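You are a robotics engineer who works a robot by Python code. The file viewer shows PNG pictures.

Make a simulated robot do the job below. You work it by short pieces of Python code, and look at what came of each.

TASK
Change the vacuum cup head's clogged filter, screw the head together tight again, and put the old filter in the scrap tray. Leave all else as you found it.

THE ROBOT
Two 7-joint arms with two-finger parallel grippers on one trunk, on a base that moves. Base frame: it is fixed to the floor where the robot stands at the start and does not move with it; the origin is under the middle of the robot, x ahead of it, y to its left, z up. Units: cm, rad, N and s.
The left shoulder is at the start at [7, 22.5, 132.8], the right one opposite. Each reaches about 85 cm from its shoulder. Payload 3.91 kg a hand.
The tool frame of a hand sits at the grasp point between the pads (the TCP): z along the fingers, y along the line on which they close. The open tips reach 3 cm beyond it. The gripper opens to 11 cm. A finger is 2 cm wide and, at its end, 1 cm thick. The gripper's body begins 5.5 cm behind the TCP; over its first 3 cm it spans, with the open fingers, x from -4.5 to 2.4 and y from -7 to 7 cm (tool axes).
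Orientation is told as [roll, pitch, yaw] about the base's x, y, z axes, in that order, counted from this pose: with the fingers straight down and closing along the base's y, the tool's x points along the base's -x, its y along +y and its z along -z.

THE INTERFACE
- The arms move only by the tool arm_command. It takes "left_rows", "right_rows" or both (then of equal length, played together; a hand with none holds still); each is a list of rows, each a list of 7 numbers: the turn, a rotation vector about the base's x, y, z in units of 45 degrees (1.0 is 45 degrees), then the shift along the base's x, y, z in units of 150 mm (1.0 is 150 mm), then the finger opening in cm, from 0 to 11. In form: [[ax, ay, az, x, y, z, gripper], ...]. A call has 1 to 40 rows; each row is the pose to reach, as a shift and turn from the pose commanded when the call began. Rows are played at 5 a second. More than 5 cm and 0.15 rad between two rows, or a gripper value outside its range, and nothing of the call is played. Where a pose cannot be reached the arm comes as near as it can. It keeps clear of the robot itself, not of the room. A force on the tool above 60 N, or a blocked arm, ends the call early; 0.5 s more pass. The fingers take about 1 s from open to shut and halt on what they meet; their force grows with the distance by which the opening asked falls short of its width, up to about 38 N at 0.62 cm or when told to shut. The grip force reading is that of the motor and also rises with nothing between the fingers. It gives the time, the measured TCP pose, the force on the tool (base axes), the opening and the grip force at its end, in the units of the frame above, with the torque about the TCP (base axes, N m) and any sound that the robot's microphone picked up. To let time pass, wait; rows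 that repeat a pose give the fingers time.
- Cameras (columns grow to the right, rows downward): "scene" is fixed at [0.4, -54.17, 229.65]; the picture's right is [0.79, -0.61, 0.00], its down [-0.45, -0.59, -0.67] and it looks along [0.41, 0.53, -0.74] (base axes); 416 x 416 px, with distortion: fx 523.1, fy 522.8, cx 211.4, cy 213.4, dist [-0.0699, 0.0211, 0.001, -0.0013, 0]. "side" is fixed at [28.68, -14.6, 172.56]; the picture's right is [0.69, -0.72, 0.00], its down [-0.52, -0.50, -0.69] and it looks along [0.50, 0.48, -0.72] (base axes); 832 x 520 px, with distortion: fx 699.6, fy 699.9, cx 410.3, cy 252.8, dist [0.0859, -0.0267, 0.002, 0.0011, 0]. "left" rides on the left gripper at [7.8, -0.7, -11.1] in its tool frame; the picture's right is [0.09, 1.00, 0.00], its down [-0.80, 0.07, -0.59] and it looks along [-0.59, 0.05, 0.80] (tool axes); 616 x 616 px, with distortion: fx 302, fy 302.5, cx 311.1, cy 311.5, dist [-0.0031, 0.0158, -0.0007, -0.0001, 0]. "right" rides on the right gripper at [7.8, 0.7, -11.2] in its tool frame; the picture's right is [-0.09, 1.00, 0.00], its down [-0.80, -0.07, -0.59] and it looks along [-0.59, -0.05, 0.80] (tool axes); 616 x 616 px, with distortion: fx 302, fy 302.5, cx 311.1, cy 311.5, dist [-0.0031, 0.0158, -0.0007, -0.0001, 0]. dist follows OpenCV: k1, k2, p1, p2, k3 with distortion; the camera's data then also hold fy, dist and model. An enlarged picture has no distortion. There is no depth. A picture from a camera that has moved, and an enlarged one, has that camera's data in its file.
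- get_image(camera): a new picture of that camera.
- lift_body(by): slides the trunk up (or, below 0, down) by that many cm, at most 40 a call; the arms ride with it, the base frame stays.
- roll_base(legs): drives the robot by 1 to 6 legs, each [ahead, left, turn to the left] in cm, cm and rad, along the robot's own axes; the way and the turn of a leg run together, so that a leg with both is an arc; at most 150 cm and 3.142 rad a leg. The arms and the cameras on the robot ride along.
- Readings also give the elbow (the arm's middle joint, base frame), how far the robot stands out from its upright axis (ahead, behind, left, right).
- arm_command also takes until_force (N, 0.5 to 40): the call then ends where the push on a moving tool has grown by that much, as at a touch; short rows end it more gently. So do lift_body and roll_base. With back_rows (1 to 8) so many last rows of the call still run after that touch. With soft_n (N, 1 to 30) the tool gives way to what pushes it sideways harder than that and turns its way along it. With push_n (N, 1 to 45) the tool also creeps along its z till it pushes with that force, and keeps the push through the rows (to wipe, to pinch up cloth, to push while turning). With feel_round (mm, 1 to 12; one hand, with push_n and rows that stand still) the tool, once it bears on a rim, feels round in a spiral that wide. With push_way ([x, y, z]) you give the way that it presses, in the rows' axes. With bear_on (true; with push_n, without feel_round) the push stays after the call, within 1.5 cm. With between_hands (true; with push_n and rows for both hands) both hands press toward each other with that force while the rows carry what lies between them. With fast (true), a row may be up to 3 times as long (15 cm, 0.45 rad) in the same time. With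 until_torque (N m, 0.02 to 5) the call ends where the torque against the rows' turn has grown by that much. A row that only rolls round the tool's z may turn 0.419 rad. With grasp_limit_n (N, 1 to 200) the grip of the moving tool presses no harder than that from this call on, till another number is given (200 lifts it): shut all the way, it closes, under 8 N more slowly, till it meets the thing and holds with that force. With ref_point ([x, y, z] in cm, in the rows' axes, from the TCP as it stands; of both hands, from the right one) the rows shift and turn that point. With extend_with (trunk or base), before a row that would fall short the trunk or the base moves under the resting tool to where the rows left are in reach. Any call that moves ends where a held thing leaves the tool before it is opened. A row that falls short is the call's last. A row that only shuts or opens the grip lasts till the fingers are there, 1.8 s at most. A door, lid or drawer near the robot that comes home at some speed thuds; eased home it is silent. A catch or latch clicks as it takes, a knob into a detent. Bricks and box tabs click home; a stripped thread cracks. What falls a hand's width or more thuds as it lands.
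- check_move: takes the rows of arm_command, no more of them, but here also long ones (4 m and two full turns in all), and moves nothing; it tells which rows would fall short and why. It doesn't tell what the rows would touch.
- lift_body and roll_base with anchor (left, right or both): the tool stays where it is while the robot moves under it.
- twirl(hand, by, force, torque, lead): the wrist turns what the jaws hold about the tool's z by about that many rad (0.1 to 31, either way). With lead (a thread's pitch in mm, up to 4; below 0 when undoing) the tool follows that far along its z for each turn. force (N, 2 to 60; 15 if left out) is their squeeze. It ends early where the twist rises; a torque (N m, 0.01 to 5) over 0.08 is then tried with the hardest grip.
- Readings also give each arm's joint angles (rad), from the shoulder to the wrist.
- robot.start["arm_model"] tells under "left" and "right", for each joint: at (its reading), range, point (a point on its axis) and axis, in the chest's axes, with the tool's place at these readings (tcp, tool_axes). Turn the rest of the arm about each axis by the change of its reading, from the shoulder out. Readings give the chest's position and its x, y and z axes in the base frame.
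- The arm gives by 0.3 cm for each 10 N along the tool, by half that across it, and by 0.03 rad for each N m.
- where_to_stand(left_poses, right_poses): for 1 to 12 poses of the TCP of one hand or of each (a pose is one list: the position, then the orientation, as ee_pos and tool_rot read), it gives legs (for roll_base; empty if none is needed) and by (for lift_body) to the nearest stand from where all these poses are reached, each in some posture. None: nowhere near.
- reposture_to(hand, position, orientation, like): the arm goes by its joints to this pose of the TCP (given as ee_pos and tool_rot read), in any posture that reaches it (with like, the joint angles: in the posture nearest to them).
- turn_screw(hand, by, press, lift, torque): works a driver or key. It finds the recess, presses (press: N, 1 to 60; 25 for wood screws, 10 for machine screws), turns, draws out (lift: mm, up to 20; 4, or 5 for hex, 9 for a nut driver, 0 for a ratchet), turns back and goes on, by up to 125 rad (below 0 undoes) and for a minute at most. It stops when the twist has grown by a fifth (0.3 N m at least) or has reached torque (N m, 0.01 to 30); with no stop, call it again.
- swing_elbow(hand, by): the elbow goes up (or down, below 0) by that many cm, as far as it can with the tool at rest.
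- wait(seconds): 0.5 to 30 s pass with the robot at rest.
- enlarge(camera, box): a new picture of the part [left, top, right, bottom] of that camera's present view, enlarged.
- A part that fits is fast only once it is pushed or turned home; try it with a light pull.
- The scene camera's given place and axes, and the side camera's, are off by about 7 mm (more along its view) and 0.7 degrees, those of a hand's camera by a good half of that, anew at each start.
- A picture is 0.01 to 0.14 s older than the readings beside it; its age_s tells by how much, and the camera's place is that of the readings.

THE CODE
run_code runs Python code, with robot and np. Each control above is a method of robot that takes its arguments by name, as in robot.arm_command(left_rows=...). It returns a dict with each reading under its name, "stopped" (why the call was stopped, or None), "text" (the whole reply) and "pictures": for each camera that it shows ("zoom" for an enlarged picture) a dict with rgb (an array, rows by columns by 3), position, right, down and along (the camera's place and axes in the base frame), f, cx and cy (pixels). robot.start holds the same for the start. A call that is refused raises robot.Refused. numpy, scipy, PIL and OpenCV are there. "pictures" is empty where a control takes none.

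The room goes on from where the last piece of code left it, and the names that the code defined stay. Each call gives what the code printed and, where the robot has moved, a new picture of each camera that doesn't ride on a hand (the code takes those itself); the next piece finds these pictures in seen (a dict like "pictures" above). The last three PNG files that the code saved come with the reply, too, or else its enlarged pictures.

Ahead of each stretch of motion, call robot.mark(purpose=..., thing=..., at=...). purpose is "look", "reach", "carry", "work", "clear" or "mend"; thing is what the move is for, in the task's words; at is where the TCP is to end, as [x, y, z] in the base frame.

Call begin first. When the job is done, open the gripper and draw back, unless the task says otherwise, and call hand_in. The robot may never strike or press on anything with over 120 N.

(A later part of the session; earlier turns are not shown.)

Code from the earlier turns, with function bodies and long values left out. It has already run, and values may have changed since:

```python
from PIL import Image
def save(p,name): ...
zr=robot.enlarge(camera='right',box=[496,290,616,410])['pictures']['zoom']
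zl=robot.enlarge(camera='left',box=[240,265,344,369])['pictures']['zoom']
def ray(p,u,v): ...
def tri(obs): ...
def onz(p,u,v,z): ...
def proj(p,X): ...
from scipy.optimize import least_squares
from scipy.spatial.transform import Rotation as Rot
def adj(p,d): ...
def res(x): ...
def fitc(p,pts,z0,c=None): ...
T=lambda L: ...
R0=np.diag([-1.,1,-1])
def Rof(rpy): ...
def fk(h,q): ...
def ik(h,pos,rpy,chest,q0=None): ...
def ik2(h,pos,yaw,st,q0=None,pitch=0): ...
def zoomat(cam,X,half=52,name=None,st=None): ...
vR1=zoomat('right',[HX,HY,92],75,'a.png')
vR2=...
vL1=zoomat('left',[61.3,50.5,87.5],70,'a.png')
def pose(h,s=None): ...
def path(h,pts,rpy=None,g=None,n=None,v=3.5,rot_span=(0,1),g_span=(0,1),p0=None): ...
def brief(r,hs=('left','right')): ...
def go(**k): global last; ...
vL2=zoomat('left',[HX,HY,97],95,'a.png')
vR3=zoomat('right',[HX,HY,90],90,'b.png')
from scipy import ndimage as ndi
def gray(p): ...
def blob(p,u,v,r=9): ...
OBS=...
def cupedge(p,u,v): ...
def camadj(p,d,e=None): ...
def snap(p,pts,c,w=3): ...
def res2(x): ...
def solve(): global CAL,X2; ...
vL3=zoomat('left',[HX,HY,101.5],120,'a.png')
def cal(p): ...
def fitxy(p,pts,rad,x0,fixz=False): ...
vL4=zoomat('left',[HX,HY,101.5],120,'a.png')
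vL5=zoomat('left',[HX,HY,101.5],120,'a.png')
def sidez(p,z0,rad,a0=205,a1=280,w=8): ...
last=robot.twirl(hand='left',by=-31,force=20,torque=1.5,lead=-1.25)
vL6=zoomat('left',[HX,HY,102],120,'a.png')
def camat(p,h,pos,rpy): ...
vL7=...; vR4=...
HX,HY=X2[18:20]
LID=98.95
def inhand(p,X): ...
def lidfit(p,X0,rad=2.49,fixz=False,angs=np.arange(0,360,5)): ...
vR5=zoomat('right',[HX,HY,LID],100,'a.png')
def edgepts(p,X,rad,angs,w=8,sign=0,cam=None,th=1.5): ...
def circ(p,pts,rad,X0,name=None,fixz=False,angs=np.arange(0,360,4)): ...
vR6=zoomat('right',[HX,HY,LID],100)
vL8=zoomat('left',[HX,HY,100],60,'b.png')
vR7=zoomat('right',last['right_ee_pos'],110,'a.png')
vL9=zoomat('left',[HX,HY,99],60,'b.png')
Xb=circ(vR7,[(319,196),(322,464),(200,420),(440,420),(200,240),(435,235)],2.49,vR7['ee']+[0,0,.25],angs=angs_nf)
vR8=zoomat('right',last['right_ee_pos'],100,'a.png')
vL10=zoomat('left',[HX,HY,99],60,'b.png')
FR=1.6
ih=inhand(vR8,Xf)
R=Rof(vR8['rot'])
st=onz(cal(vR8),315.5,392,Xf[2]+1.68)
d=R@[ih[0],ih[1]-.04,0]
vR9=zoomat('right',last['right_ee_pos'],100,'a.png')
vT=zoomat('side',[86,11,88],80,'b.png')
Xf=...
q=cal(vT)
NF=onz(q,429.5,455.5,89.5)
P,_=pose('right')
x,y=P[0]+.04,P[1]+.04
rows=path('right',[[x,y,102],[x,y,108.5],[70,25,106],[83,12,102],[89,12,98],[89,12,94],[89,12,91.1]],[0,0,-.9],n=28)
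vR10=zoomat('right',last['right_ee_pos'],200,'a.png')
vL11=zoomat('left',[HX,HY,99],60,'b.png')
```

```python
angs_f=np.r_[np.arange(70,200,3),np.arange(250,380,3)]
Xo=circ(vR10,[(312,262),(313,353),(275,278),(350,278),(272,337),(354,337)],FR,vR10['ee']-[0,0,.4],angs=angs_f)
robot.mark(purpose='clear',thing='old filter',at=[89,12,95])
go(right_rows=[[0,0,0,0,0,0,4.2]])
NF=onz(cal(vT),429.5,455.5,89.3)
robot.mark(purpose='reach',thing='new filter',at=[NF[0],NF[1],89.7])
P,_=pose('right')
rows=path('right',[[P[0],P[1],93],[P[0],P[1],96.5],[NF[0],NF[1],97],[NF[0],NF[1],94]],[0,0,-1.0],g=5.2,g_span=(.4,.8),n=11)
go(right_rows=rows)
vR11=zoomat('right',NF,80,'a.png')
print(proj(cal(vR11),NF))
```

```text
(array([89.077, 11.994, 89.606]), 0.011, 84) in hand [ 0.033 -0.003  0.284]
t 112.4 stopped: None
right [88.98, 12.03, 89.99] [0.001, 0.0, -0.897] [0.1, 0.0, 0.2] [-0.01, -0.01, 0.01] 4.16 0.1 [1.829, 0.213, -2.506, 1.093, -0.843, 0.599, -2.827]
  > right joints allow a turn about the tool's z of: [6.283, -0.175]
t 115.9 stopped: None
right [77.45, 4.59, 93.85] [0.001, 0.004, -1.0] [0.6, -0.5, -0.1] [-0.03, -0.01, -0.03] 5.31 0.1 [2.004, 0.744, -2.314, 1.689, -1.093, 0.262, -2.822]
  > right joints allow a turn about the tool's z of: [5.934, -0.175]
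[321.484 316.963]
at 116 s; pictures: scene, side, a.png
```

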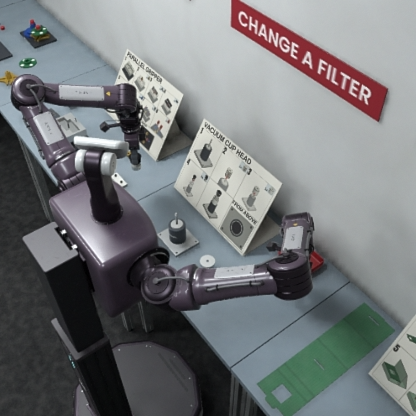

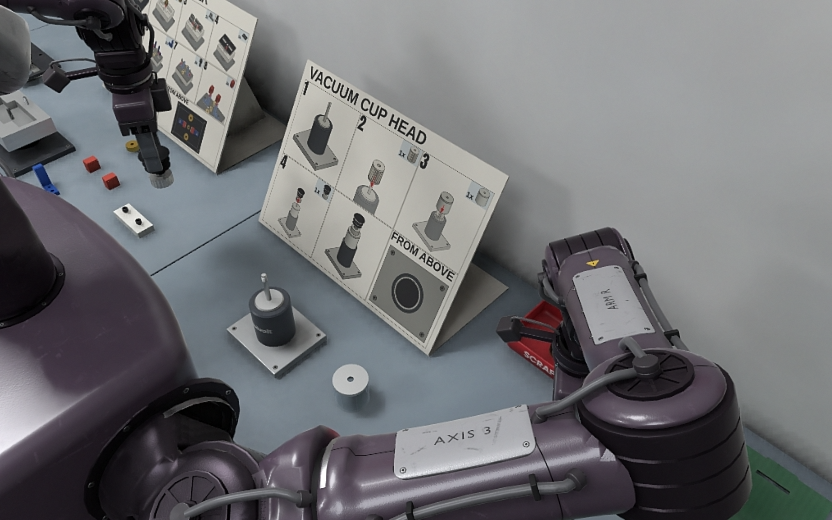

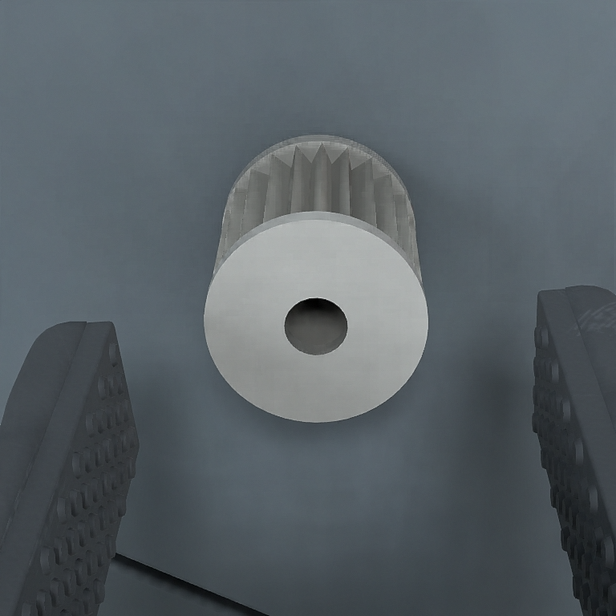

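```python
Xn=circ(vR11,[(204,322),(428,322),(316,422),(316,219),(237,393),(395,393)],FR,NF)
assert np.linalg.norm(Xn-NF)<.8
t=Xn+[0,0,.4]
rows=path('right',[[t[0],t[1],92.5],t],[0,0,-1.0],g=4.4,n=5)
go(right_rows=rows)
v=zoomat('right',last['right_ee_pos'],100)
Xn2=circ(v,edgepts(v,Xn,FR,np.radians(np.r_[-60:60:5,200:300:5]),w=16,cam=cal(v)),FR,Xn)
d=Xn2-v['ee'];assert np.linalg.norm(d[:2])<.35
go(right_rows=[[0,0,0,d[0]/15,d[1]/15,0,0]]*3,grasp_limit_n=20)
vR12=zoomat('right',last['right_ee_pos'],100)
Xn3=circ(vR12,edgepts(vR12,vR12['ee']+[0,0,d[2]],FR,np.radians(np.r_[-120:10:4,60:80:4,170:195:4]),w=12,cam=cal(vR12)),FR,Xn,'a.png',angs=angs_f-10)
```

```text
(array([77.43 ,  4.252, 89.201]), 0.002, 90) in hand [-0.292 -0.204  4.647]
t 117.6 stopped: None
right [77.48, 4.08, 89.64] [0.0, -0.007, -0.998] [-0.5, 0.4, -0.5] [0.0, -0.02, -0.02] 4.32 0.0 [1.909, 0.724, -2.332, 1.648, -1.021, 0.204, -2.829]
  > right joints allow a turn about the tool's z of: [5.934, -0.175]
(array([77.318,  4.284, 89.158]), 0.002, 90) in hand [ 0.263 -0.025  0.48 ]
t 118.8 stopped: None
right [77.25, 4.24, 89.73] [0.001, -0.004, -0.998] [0.1, 0.1, 1.0] [-0.01, 0.0, -0.03] 3.11 18.4 [1.909, 0.728, -2.33, 1.655, -1.021, 0.201, -2.824]
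  > right joints allow a turn about the tool's z of: [5.934, -0.175]
(array([77.395,  4.171, 89.131]), 0.003, 88) in hand [-0.134  0.084  0.599]
at 119 s; pictures: scene, side, a.png
```

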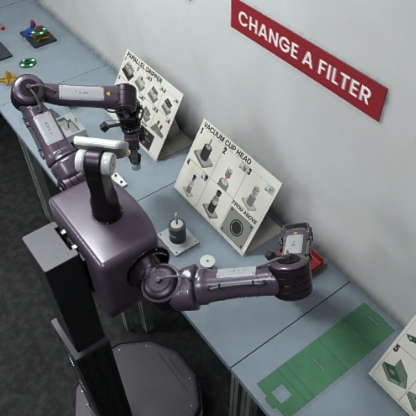

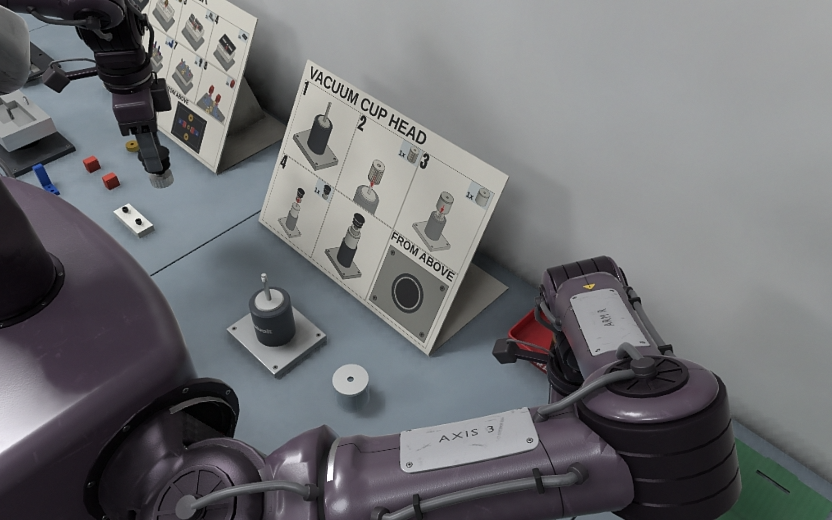

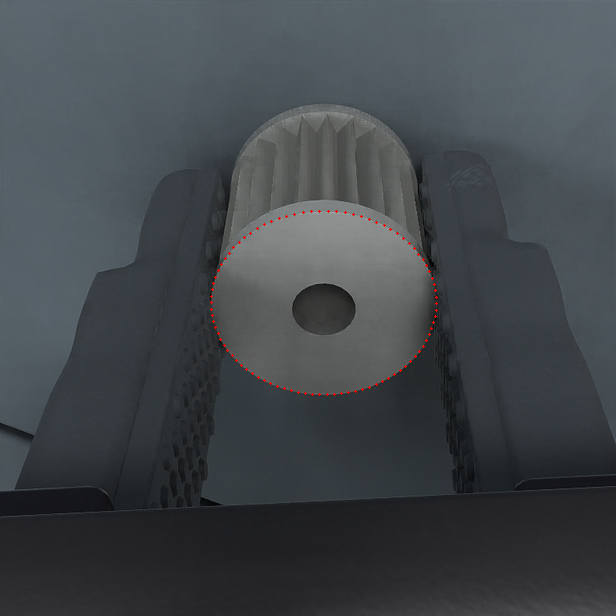

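```python
RV=[zr,vR1,vR2,vR3,vR4,vR5,vR6,vR7,vR8,vR9,vR10,vR11,vR12]
LV=[zl,vL1,vL2,vL3,vL4,vL5,vL6,vL7,vL8,vL9,vL10,vL11]
MT={}
for h,V in(('right',RV),('left',LV)):
    ps=np.array([inhand(p,p['position']) for p in V]);Ms=Rot.from_matrix([Rof(p['rot']).T@np.stack([p['right'],p['down'],p['along']],1) for p in V])
    MT[h]=(ps.mean(0),Ms.mean().as_matrix());print(h,ps.mean(0),ps.std(0),(Ms*Ms.mean().inv()).as_rotvec().std(0))
for p in LV[-5:]:print(p['position'],p['ee'],p['along'],p['rot'])
def inh(p,X):
    M=np.stack([p['right'],p['down'],p['along']],1);t,Q=MT[p['cam']]
    return t+Q@(M.T@(np.array(X)-p['position']))
def tcpcam(p):
    M=np.stack([p['right'],p['down'],p['along']],1);t,Q=MT[p['cam']];R=M@Q.T
    return p['position']-R@t,Rot.from_matrix(R@R0.T).as_euler('xyz')
for n,p,X in(('bowl',vR7,Xb),('old',vR9,Xf),('old tray',vR10,Xo),('new',vR12,Xn3)):print(n,inh(p,X),tcpcam(p),p['ee'],p['rot'])
for p,uv in((vR4,(325,416)),(vR5,(311,370)),(vR6,(321,370.5)),(vR8,(315.5,392)),(vR9,(316,399))):print(onz(cal(p),*uv,99.85),tcpcam(p)[0],p['ee'])
```

```text
right [  7.755   0.747 -11.11 ] [0.096 0.088 0.09 ] [0.001 0.001 0.001]
left [  7.799  -0.734 -11.167] [0.133 0.09  0.07 ] [0.002 0.001 0.001]
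[ 55.02  74.3  120.32] [ 61.93  71.12 109.02] [ 0.53  -0.248 -0.811] [-0.003  0.011 -0.525]
[ 55.05  74.3  120.31] [ 61.96  71.12 109.01] [ 0.53  -0.248 -0.811] [-0.003  0.011 -0.525]
[ 55.06  74.29 120.31] [ 61.97  71.11 109.01] [ 0.53  -0.248 -0.811] [-0.003  0.011 -0.525]
[ 55.04  74.27 120.33] [ 61.95  71.09 109.03] [ 0.531 -0.248 -0.811] [-0.001  0.011 -0.525]
[ 55.12  74.34 120.29] [ 61.98  71.08 109.02] [ 0.53  -0.247 -0.811] [-0.003  0.011 -0.525]
bowl [-0.102 -0.027 -0.195] (array([62.04 , 28.902, 90.173]), array([-0.008,  0.002, -0.801])) [61.91 28.96 90.12] [-0.008  0.002 -0.799]
old [-0.033 -0.017  0.293] (array([61.257, 45.132, 98.532]), array([ 0.002,  0.001, -0.804])) [61.24 45.25 98.61] [ 0.001  0.001 -0.803]
old tray [-0.026 -0.025  0.292] (array([89.081, 12.029, 89.9  ]), array([-0.   ,  0.001, -0.896])) [89.1  11.97 89.89] [ 0.002  0.    -0.897]
new [-0.106 -0.018  0.537] (array([77.351,  4.271, 89.667]), array([ 0.003, -0.005, -1.   ])) [77.25  4.24 89.73] [ 0.001 -0.004 -0.998]
[61.334 45.247 99.85 ] [ 61.072  45.266 105.787] [ 61.19  45.19 105.68]
[61.171 45.153 99.85 ] [61.048 45.114 98.57 ] [61.29 45.17 98.53]
[61.331 45.194 99.85 ] [61.132 45.297 98.679] [61.08 45.2  98.67]
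[61.253 45.241 99.85 ] [61.243 45.288 98.373] [61.27 45.24 98.51]
[61.401 45.063 99.85 ] [61.257 45.132 98.532] [61.24 45.25 98.61]
at 119 s; pictures: none, as the robot has not moved
```

```python
IH=inh(vR12,Xn3);SX=np.array([61.30,45.18])
t=SX-(Rof([0,0,-.8])@IH)[:2]
robot.mark(purpose='carry',thing='new filter onto the stud',at=[t[0],t[1],98.8])
P=(vR12['ee']+tcpcam(vR12)[0])/2
rows=path('right',[[P[0],P[1],97],[68,24,106],[t[0],t[1],108],[t[0],t[1],104.9]],[0,0,-.8],n=21,p0=P)
go(right_rows=rows)
vR13=zoomat('right',[HX,HY,95],130,'a.png')
vL12=zoomat('left',[HX,HY,101],60,'b.png')
```

```text
t 123.3 stopped: None
right [61.3, 45.45, 104.91] [0.003, 0.0, -0.802] [-0.1, -0.2, -0.6] [0.0, 0.0, 0.03] 3.12 19.0 [2.142, -0.215, -1.803, 1.634, -1.166, 0.527, -2.016]
  > right joints allow a turn about the tool's z of: [5.061, -1.047]
at 123 s; pictures: scene, side, a.png, b.png
```

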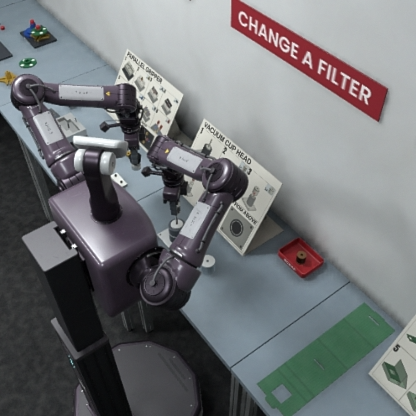

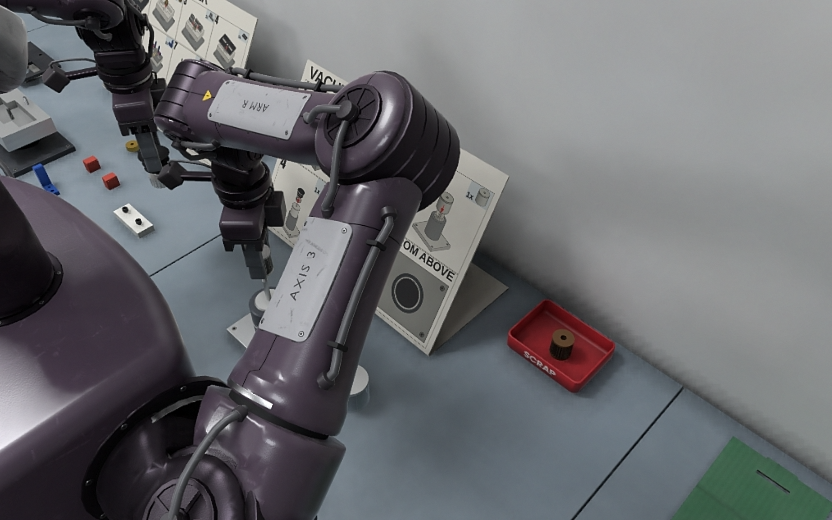

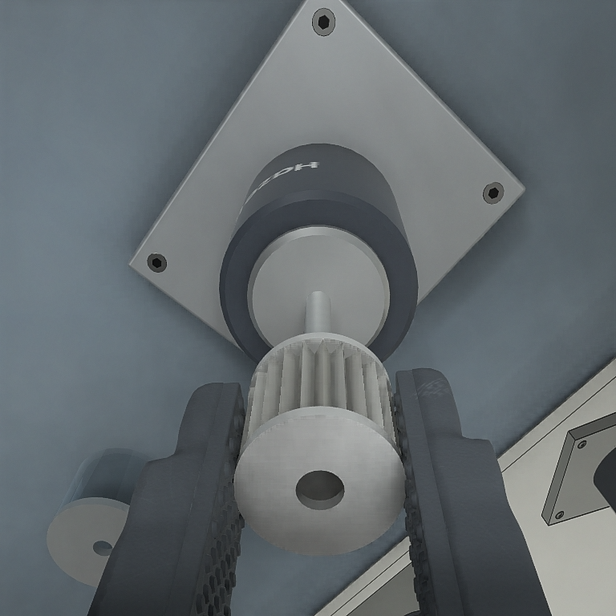

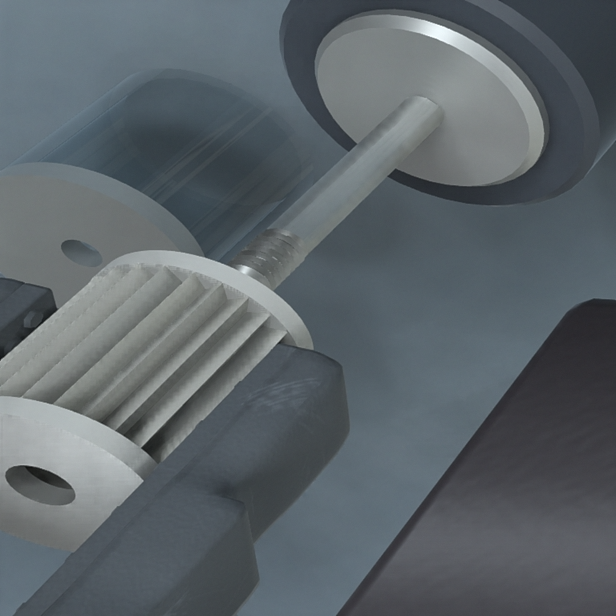

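```python
def platefit(p,o):
    q=cal(p);a,b,th=X2[21:24];c,s=np.cos(th),np.sin(th)
    off={k:np.array([c*a*i-s*b*j,s*a*i+c*b*j,0]) for k,(i,j) in dict(A=(-1,1),B=(-1,-1),C=(1,-1),D=(1,1)).items()}
    s_=least_squares(lambda x:np.concatenate([proj(q,x+off[k])-o[k] for k in o]),[HX,HY,87.1]);return s_.x,np.abs(s_.fun).max().round(2)
def screws(p,ks='ABD'):
    q=cal(p);a,b,th=X2[21:24];c,s=np.cos(th),np.sin(th);o={};g=ndi.gaussian_filter(gray(p),2)
    for k in ks:
        i,j=dict(A=(-1,1),B=(-1,-1),C=(1,-1),D=(1,1))[k]
        u,v=proj(q,[HX+c*a*i-s*b*j,HY+s*a*i+c*b*j,X2[20]]).round().astype(int)
        w=g[v-9:v+10,u-9:u+10];dv,du=np.unravel_index(w.argmin(),w.shape);o[k]=blob(p,u-9+du,v-9+dv,r=8)
    return o
print('ref plate',platefit(vR4,OBS[-1][1]),'lid (61.265,45.311,98.984)',onz(cal(vR4),325,416,100.02))
pc,_=platefit(vR13,screws(vR13));print('now plate',pc,_)
Xt=circ(vR13,[(320,416),(320,555),(260,437),(380,437),(258,532),(384,532)],FR,vR13['ee']-[0,0,.5],angs=angs_f);print(inh(vR13,Xt))
print('filter bottom R',fitxy(vR13,snap(vR13,[(320,333),(290,339),(350,339),(265,358),(375,356)],(320,395)),FR,Xt-[0,0,3.55],True))
print('spigot R',fitxy(vR13,snap(vR13,[(247,293),(390,293),(318,226),(268,246),(368,246),(262,334),(375,335)],(318,293)),2.1,[HX,HY,94.6]))
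# left camera
sp=fitxy(vL12,snap(vL12,[(315.5,65),(335,120),(470,186),(521,165),(350,30),(390,24),(500,95)],(420,105)),1.95,[HX,HY,94.8],True);print('spigot L',sp)
print('stud L',onz(cal(vL11),238.5,370,99.98),onz(cal(vL7),239,329,99.98))
for z in (100.8,100.9,101.0): print('filter bottom L',fitxy(vL12,snap(vL12,[(120,258),(160,250),(210,259),(260,283),(295,314),(310,340)],(200,335)),FR,[HX,HY,z],True),onz(cal(vL12),40.5,485,z+3.55))
print('hole tri',tri([(cal(vL12),40.5,485),(cal(vR13),320,490)]))
vS5=zoomat('side',[HX,HY,100],44,'c.png')
```

```text
ref plate (array([61.288, 45.309, 87.096]), np.float64(0.6)) lid (61.265,45.311,98.984) [ 61.282  45.309 100.02 ]
now plate [61.283 45.253 87.031] 0.31
(array([ 61.346,  45.346, 104.295]), 0.005, 79) in hand [-0.107 -0.041  0.615]
[-0.118 -0.023  0.562]
filter bottom R (array([ 61.332,  45.342, 100.745]), 0.003, 5)
spigot R (array([61.32 , 45.198, 94.097]), 0.028, 7)
spigot L (array([61.344, 45.289, 94.8  ]), 0.08, 7)
stud L [61.427 45.189 99.98 ] [61.363 45.079 99.98 ]
filter bottom L (array([ 61.434,  45.214, 100.8  ]), 0.005, 6) [ 61.445  45.275 104.35 ]
filter bottom L (array([ 61.404,  45.354, 100.9  ]), 0.003, 6) [ 61.402  45.458 104.45 ]
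filter bottom L (array([ 61.374,  45.494, 101.   ]), 0.002, 6) [ 61.36   45.641 104.55 ]
hole tri (array([ 61.37,  45.39, 104.39]), [0.05, 0.05])
at 123 s; pictures: c.png
```

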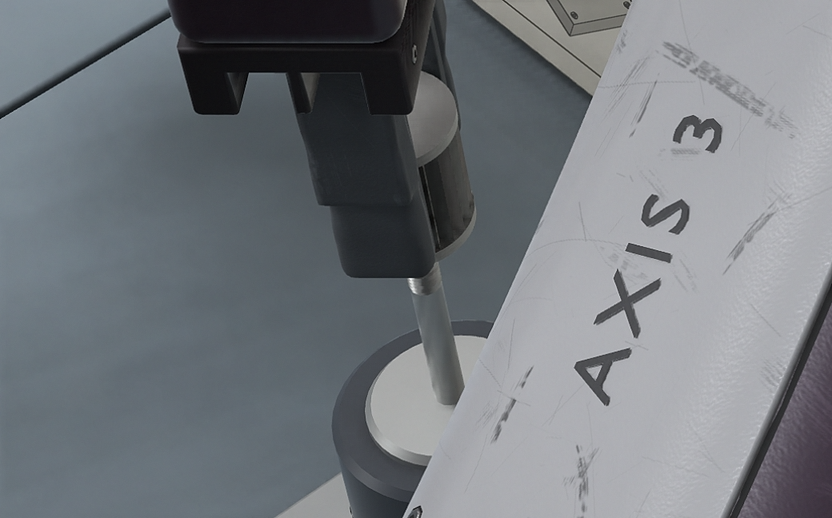

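```python
dz=[.1,.35,.6,.85,1.1,1.4,1.8,2.25,2.7,3.15,3.6,4.05,4.5,4.95,5.35,5.7,5.95,6.15,6.35,6.55,6.75]
go(right_rows=[[0,0,0,-.06/15,-.08/15,-z/15,0] for z in dz],until_force=5)
vR14=zoomat('right',last['right_ee_pos'],100,'a.png')
vL13=zoomat('left',[HX,HY,99],60,'b.png')
```

```text
t 127.9 stopped: stopped in row 20 (right hand): the force on the tool changed by as much as was asked; the commanded pose now lies on the row's line, as far along as the tool got
right [61.03, 45.22, 98.62] [0.003, 0.002, -0.802] [0.4, -1.0, -1.0] [-0.01, -0.04, 0.0] 3.12 18.6 [2.028, -0.251, -1.899, 1.639, -1.091, 0.407, -1.991]
  > right joints allow a turn about the tool's z of: [5.061, -0.873]
  > stopped in row 20 (right hand): the force on the tool changed by as much as was asked; the commanded pose now lies on the row's line, as far along as the tool got
at 128 s; pictures: scene, side, a.png, b.png
```

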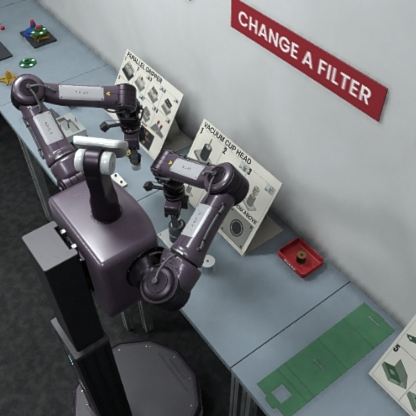

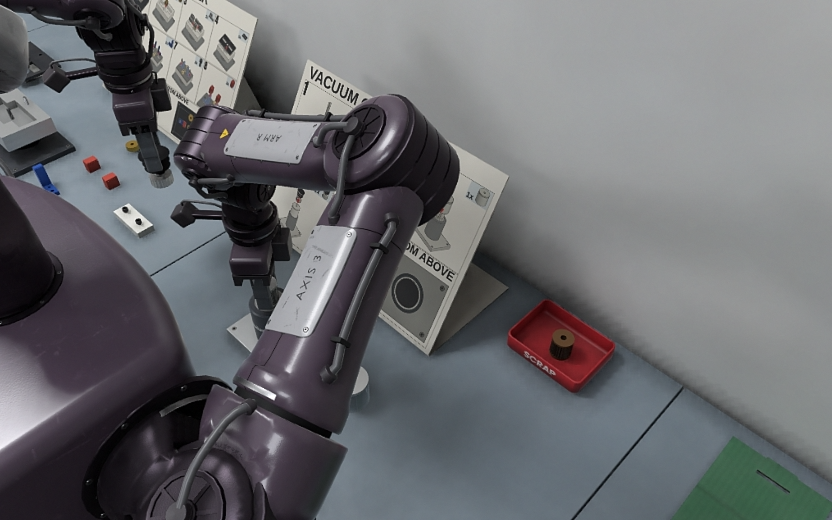

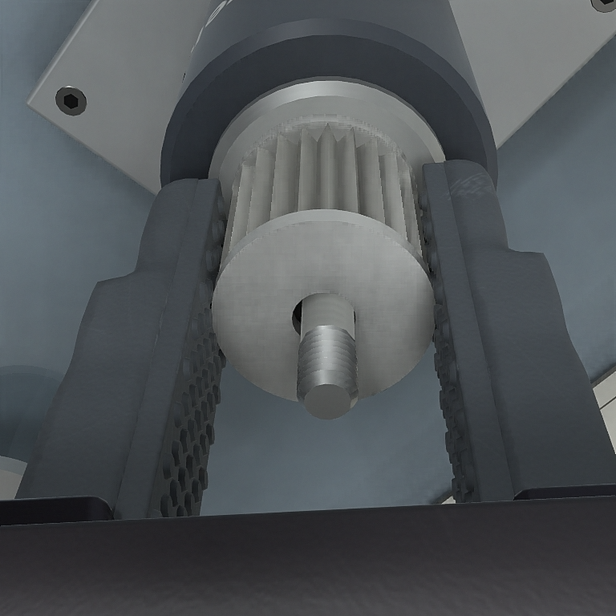

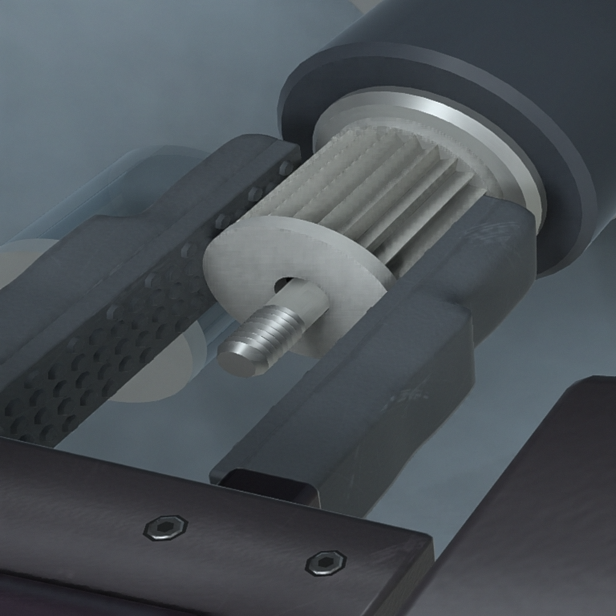

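```python
robot.mark(purpose='clear',thing='new filter',at=[61.2,45.2,104.5])
go(right_rows=[[0,0,0,0,0,0,4.6]])
robot.mark(purpose='reach',thing='clear filter bowl',at=[62,28.85,90.2])
P=(pose('right')[0]+vR14['ee']+tcpcam(vR14)[0])/3
rows=path('right',[[P[0],P[1],102.5],[P[0],P[1],106],[62,28.85,104],[62,28.85,96],[62,28.85,90.2]],[0,0,-.8],g=6.8,g_span=(.1,.5),n=18,p0=P)
go(right_rows=rows)
vR15=zoomat('right',last['right_ee_pos'],110)
X0=np.array([62,28.85,vR15['ee'][2]+.15])
Xb2=circ(vR15,edgepts(vR15,X0,2.49,np.radians(np.r_[-140:50:4]),w=22,cam=cal(vR15)),2.49,X0,'a.png');print(inh(vR15,Xb2))
vL14=zoomat('left',[HX,HY,99],60,'b.png')
```

```text
t 128.9 stopped: None
right [60.99, 45.26, 98.7] [0.003, 0.002, -0.802] [0.0, 0.4, -0.3] [0.01, 0.02, -0.02] 4.59 0.1 [2.03, -0.251, -1.897, 1.639, -1.091, 0.408, -1.99]
  > right joints allow a turn about the tool's z of: [5.061, -0.873]
t 133.0 stopped: None
right [62.02, 28.82, 90.23] [-0.001, 0.002, -0.805] [0.0, 0.0, 0.1] [0.01, -0.03, -0.01] 6.77 0.1 [1.883, 0.188, -2.129, 2.014, -0.995, 0.075, -2.149]
  > right joints allow a turn about the tool's z of: [5.236, -1.047]
(array([62.012, 28.827, 90.334]), 0.003, 82) in hand [ 0.011 -0.001 -0.104]
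[ 0.064 -0.136 -0.091]
at 133 s; pictures: scene, side, a.png, b.png
```

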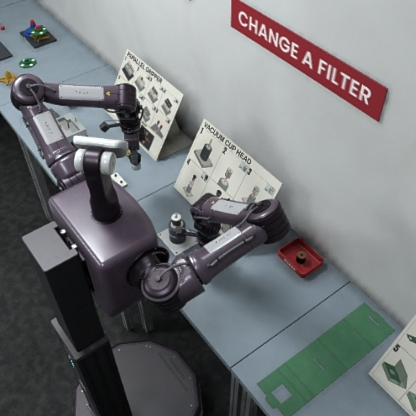

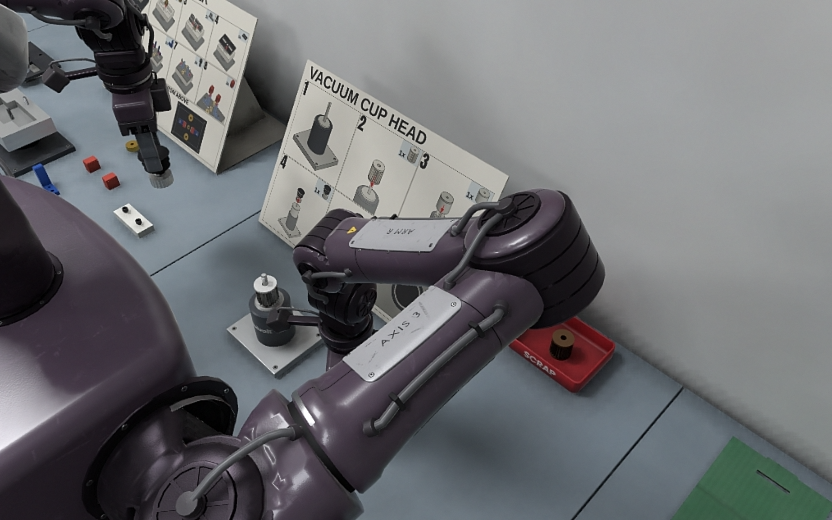

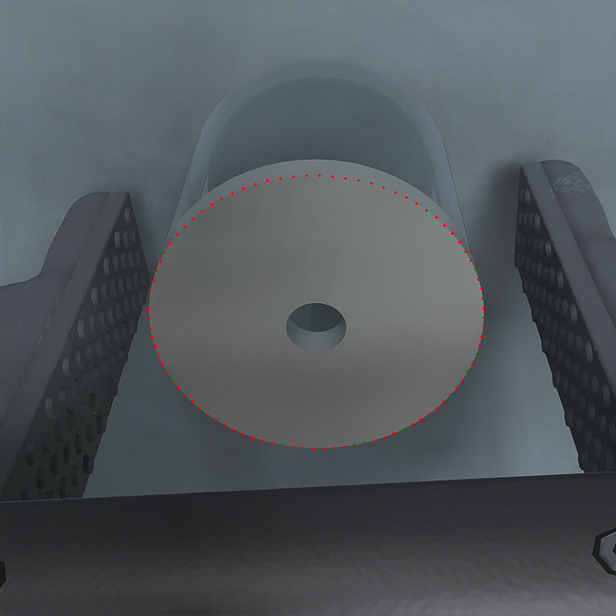

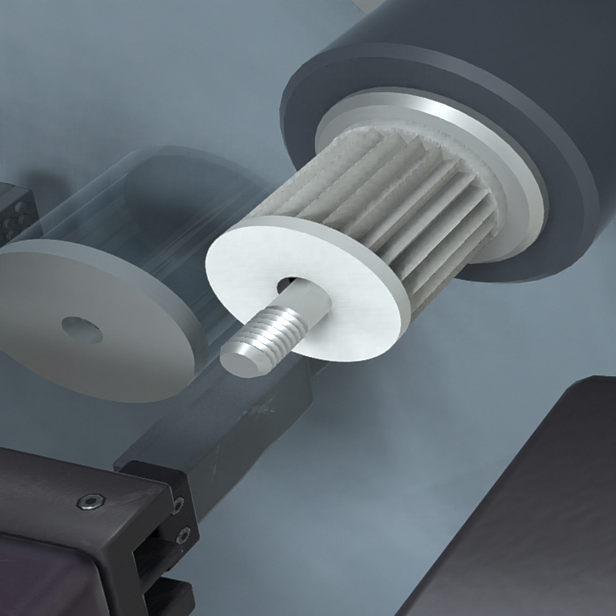

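```python
go(right_rows=[[0,0,0,-.1/15,-.04/15,0,0]]*3,grasp_limit_n=18)
vR16=zoomat('right',last['right_ee_pos'],110)
tc,_=tcpcam(vR16);X0=tc+Rof(vR16['rot'])@[0,-.02,-.09]
Xb3=circ(vR16,edgepts(vR16,X0,2.49,np.radians(np.r_[-110:20:4]),w=14,cam=cal(vR16)),2.49,X0,angs=angs_f);IH=inh(vR16,Xb3);print(IH)
assert np.linalg.norm(IH[:2])<.3 and 4.6<last['right_grip_width']<5.05
t=np.array([61.28,45.22])-(Rof([0,0,-.8])@IH)[:2]
robot.mark(purpose='carry',thing='clear filter bowl over the new filter',at=[t[0],t[1],98.7])
P=(vR16['ee']+tc)/2
rows=path('right',[[P[0],P[1],98],[P[0],P[1]+1,107.5],[t[0],t[1],108.5],[t[0],t[1],104],[t[0],t[1],101]],[0,0,-.8],n=22,p0=P)
print((np.array(rows)[10:,3:6]*15+P).round(2))
go(right_rows=rows)
vR17=zoomat('right',[HX,HY,94],140,'a.png')
vL15=zoomat('left',[HX,HY,99],60,'b.png')
```

```text
t 134.6 stopped: None
right [61.95, 28.87, 90.33] [-0.001, 0.004, -0.805] [-0.5, -0.1, 1.6] [-0.04, 0.0, 0.01] 4.82 14.4 [1.883, 0.19, -2.129, 2.016, -0.995, 0.075, -2.149]
  > right joints allow a turn about the tool's z of: [5.236, -1.047]
(array([62.038, 28.852, 90.33 ]), 0.006, 70) in hand [-0.074  0.051 -0.   ]
[ 0.051 -0.021 -0.087]
[[ 61.88  32.93 107.09]
 [ 61.77  35.34 107.75]
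 [ 61.66  37.78 108.02]
 [ 61.56  40.16 108.09]
 [ 61.46  42.41 107.96]
 [ 61.37  44.41 107.41]
 [ 61.33  45.2  105.85]
 [ 61.33  45.2  104.21]
 [ 61.33  45.2  102.87]
 [ 61.33  45.2  101.86]
 [ 61.33  45.2  101.22]
 [ 61.33  45.2  101.  ]]
t 139.7 stopped: None
right [61.35, 45.15, 101.03] [-0.005, -0.002, -0.797] [-0.2, 0.3, -0.4] [0.02, -0.01, -0.01] 4.83 18.6 [2.073, -0.237, -1.864, 1.635, -1.121, 0.459, -2.009]
  > right joints allow a turn about the tool's z of: [5.061, -0.873]
at 140 s; pictures: scene, side, a.png, b.png
```

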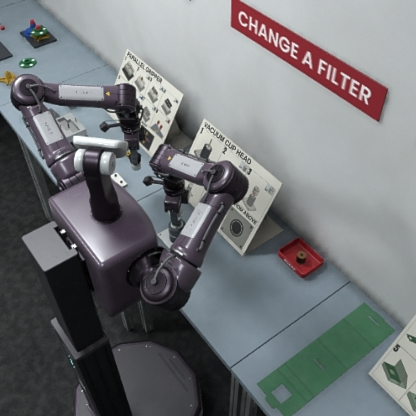

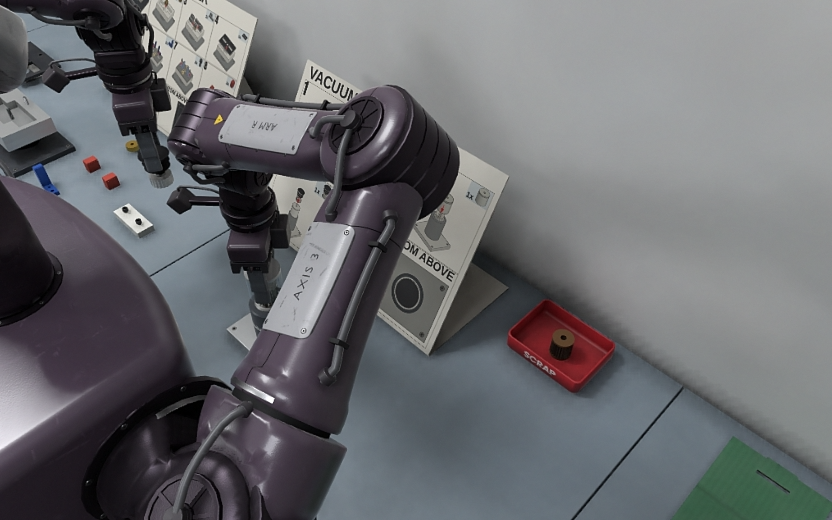

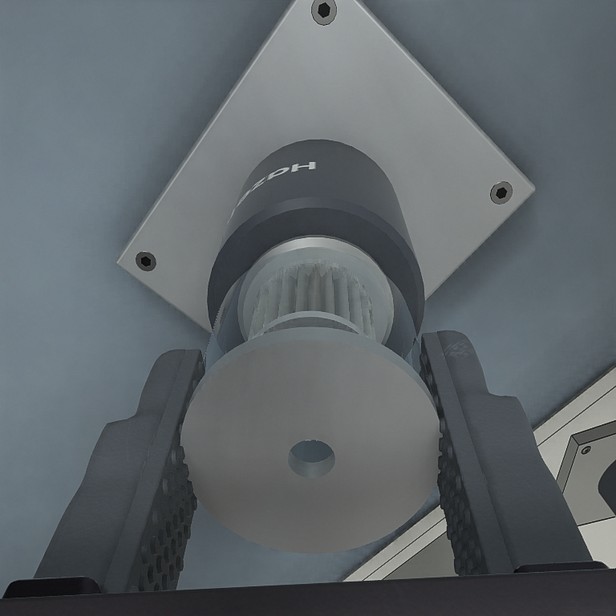

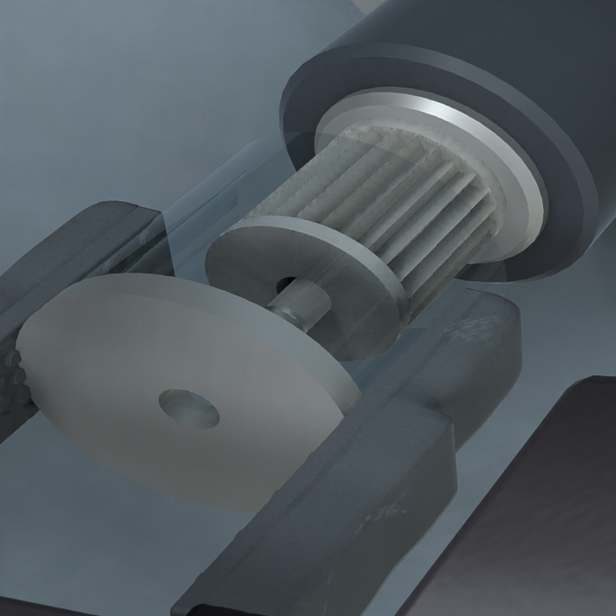

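```python
pc,_=platefit(vR17,{'A':blob(vR17,324,10),'B':blob(vR17,145.5,261),'D':blob(vR17,501,193)});print('plate',pc,_)
tc,rr=tcpcam(vR17);Xb4=circ(vR17,None,2.49,tc+Rof(rr)@IH,angs=angs_f);print(inh(vR17,Xb4),'need',pc-Xb4)
print('L stud',onz(cal(vL15),240,366,99.98),'L hole',onz(cal(vL15),189,408.5,Xb4[2]-pc[2]+87.06))
```

```text
plate [61.219 45.251 87.065] 0.29
(array([ 61.167,  45.288, 101.147]), 0.007, 67) in hand [ 0.227 -0.035 -0.117]
[ 0.076 -0.025 -0.125] need [  0.053  -0.037 -14.081]
L stud [61.418 45.196 99.98 ] L hole [ 61.332  45.258 101.141]
at 140 s; pictures: none, as the robot has not moved
```

```python
dz=[.15,.4,.65,.9,1.15,1.4,1.65,1.9,2.1,2.3,2.5,2.7,2.9]
k=np.pi/4
go(right_rows=[[.003/k,0,0,.07/15,-.03/15,-z/15,0] for z in dz],until_force=6)
vR18=zoomat('right',last['right_ee_pos'],110,'a.png')
vL16=zoomat('left',[HX,HY,100],60,'b.png')
```

```text
t 142.6 stopped: stopped in row 12 (right hand): the force on the tool changed by as much as was asked; the commanded pose now lies on the row's line, as far along as the tool got
right [61.42, 45.1, 98.74] [0.003, -0.001, -0.797] [-0.3, 0.2, -0.7] [0.01, 0.01, 0.0] 4.83 18.5 [2.032, -0.248, -1.901, 1.637, -1.091, 0.41, -2.002]
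  > right joints allow a turn about the tool's z of: [5.061, -0.873]
  > stopped in row 12 (right hand): the force on the tool changed by as much as was asked; the commanded pose now lies on the row's line, as far along as the tool got
at 143 s; pictures: scene, side, a.png, b.png
```

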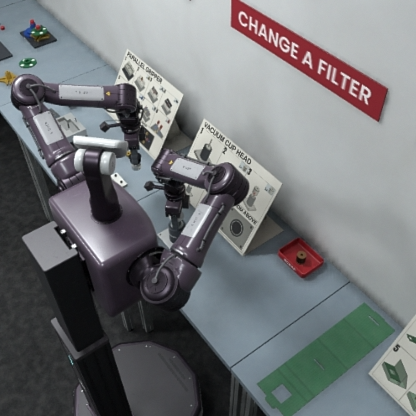

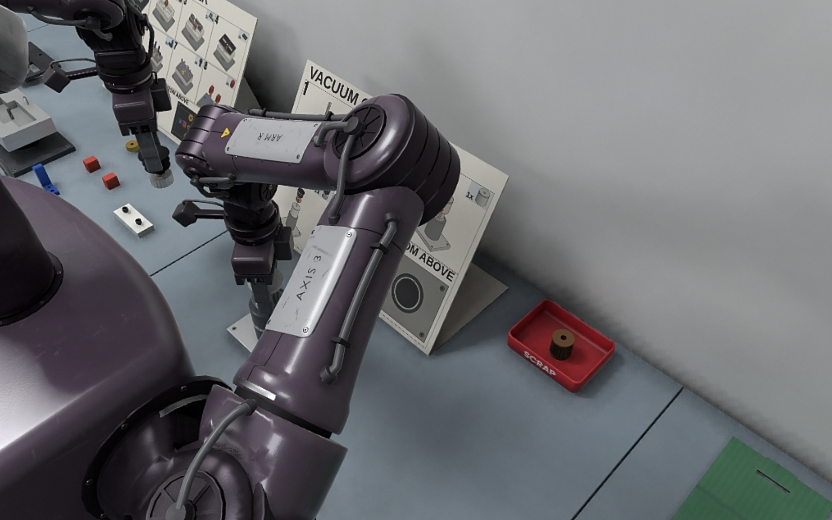

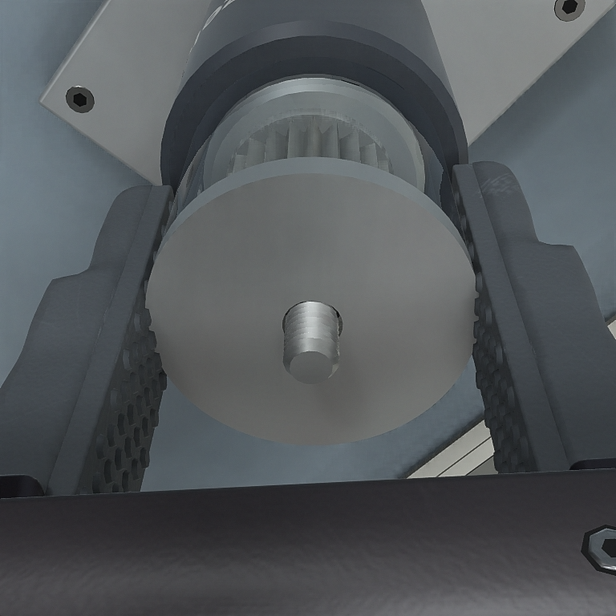

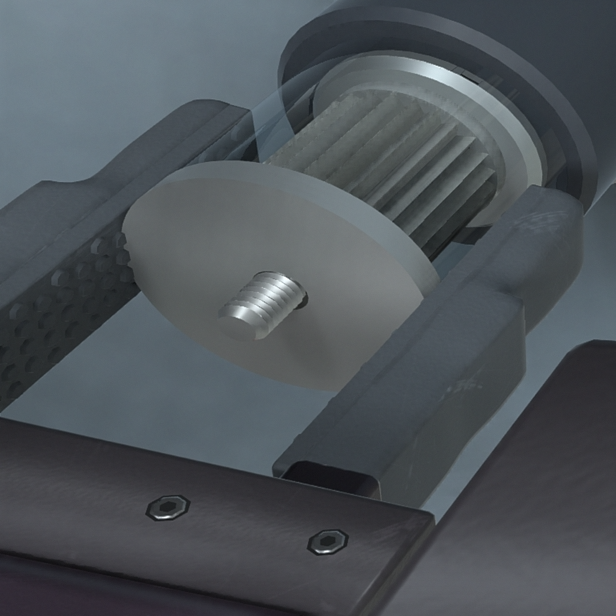

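```python
robot.mark(purpose='clear',thing='clear filter bowl',at=[62,16,109])
go(right_rows=[[0,0,0,0,0,0,6.6]])
P,_=pose('right')
go(right_rows=path('right',[[P[0],P[1],102.5],[P[0],P[1],107],[62,16,109]],[0,0,-.8],g=8,n=14))
vS6=zoomat('side',[HX,HY,99],44)
e=edgepts(vS6,[HX,HY,LID],2.49,np.radians(np.arange(0,360,6)),w=5,cam=cal(vS6));print('lid now',fitxy(vS6,e,2.49,[HX,HY,X2[26]],True),'before 61.283 45.163')
t=np.array([61.29,45.16])
robot.mark(purpose='carry',thing='vacuum cup onto the stud',at=[t[0],t[1],103.4])
P,_=pose('left')
go(left_rows=path('left',[[t[0],t[1],109],[t[0],t[1],104.6]],[-.002,.004,-.526],n=14))
vL17=zoomat('left',[HX,HY,98],150,'a.png')
vS7=zoomat('side',[HX,HY,101],44,'c.png')
```

```text
t 143.4 stopped: None
right [61.5, 45.0, 98.66] [0.001, -0.001, -0.797] [-0.3, 0.7, -0.7] [0.0, -0.02, -0.03] 6.63 0.0 [2.03, -0.248, -1.902, 1.637, -1.089, 0.41, -2.002]
  > right joints allow a turn about the tool's z of: [5.061, -0.873]
t 146.8 stopped: None
right [61.91, 16.09, 109.21] [-0.005, -0.004, -0.796] [0.3, -0.6, -0.9] [0.01, 0.01, 0.02] 8.12 0.0 [2.407, 0.742, -2.007, 2.314, -1.288, 0.541, -2.403]
  > right joints allow a turn about the tool's z of: [5.411, -0.524]
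lid now (array([61.31 , 45.103, 98.911]), 0.005, 60) before 61.283 45.163
t 150.2 stopped: None
left [61.74, 45.54, 105.52] [0.039, -0.002, -0.524] [6.4, 17.0, 26.2] [0.93, -0.31, -0.08] 4.37 18.4 [-0.742, 2.477, 1.028, 2.344, -1.178, 0.436, 2.634]
  > left joints allow a turn about the tool's z of: [5.585, -0.349]
at 150 s; pictures: scene, side, a.png, c.png
```

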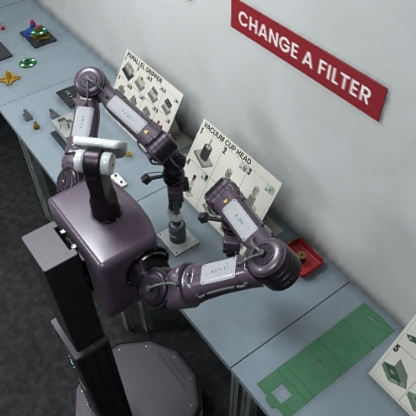

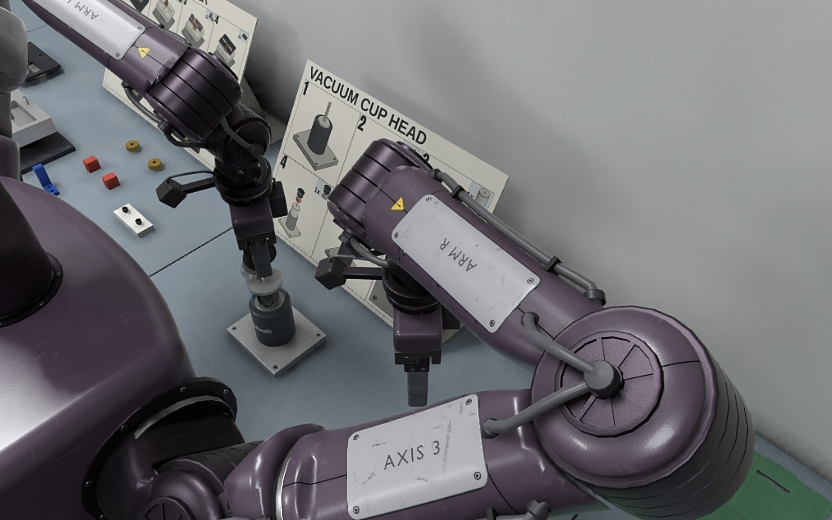

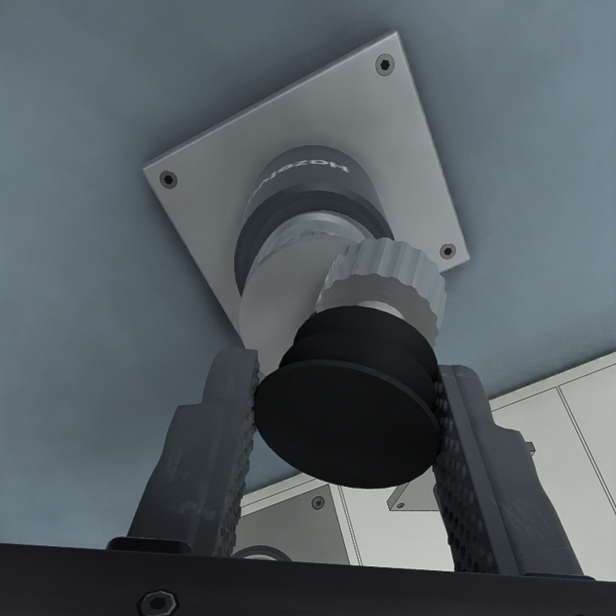

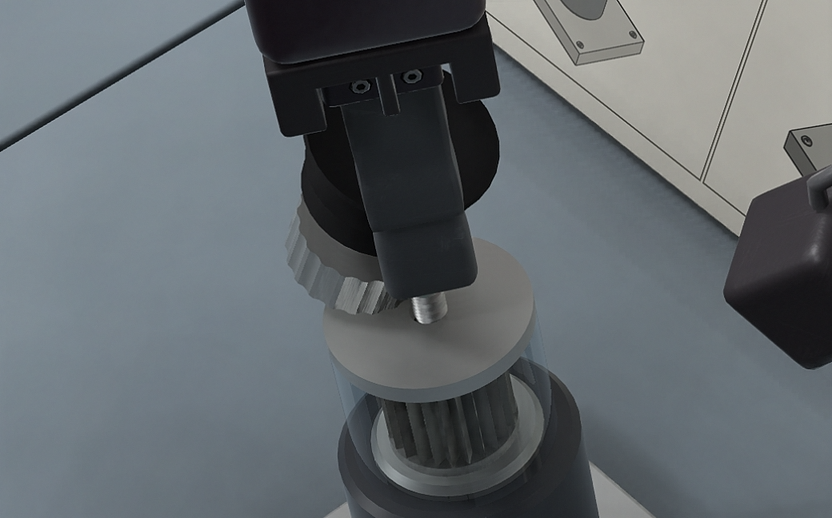

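```python
rr=robot.enlarge(camera='left',box=[250,170,400,320]);vL18=rr['pictures']['zoom'];vL18['cam']='left';vL18['ee']=vL17['ee'];vL18['rot']=vL17['rot']
def bright(p,name,gam=.55,s=1.5):
    im=(255*(p['rgb']/255.)**gam).astype(np.uint8);Image.fromarray(im).resize((int(im.shape[1]*s),int(im.shape[0]*s)),Image.LANCZOS).save(name)
bright(vL18,'a.png');bright(vS7,'b.png')
vC=zoomat('scene',[HX,HY,101],25);bright(vC,'c.png',s=2)
```

```text
at 150 s; pictures: a.png, b.png, c.png
```

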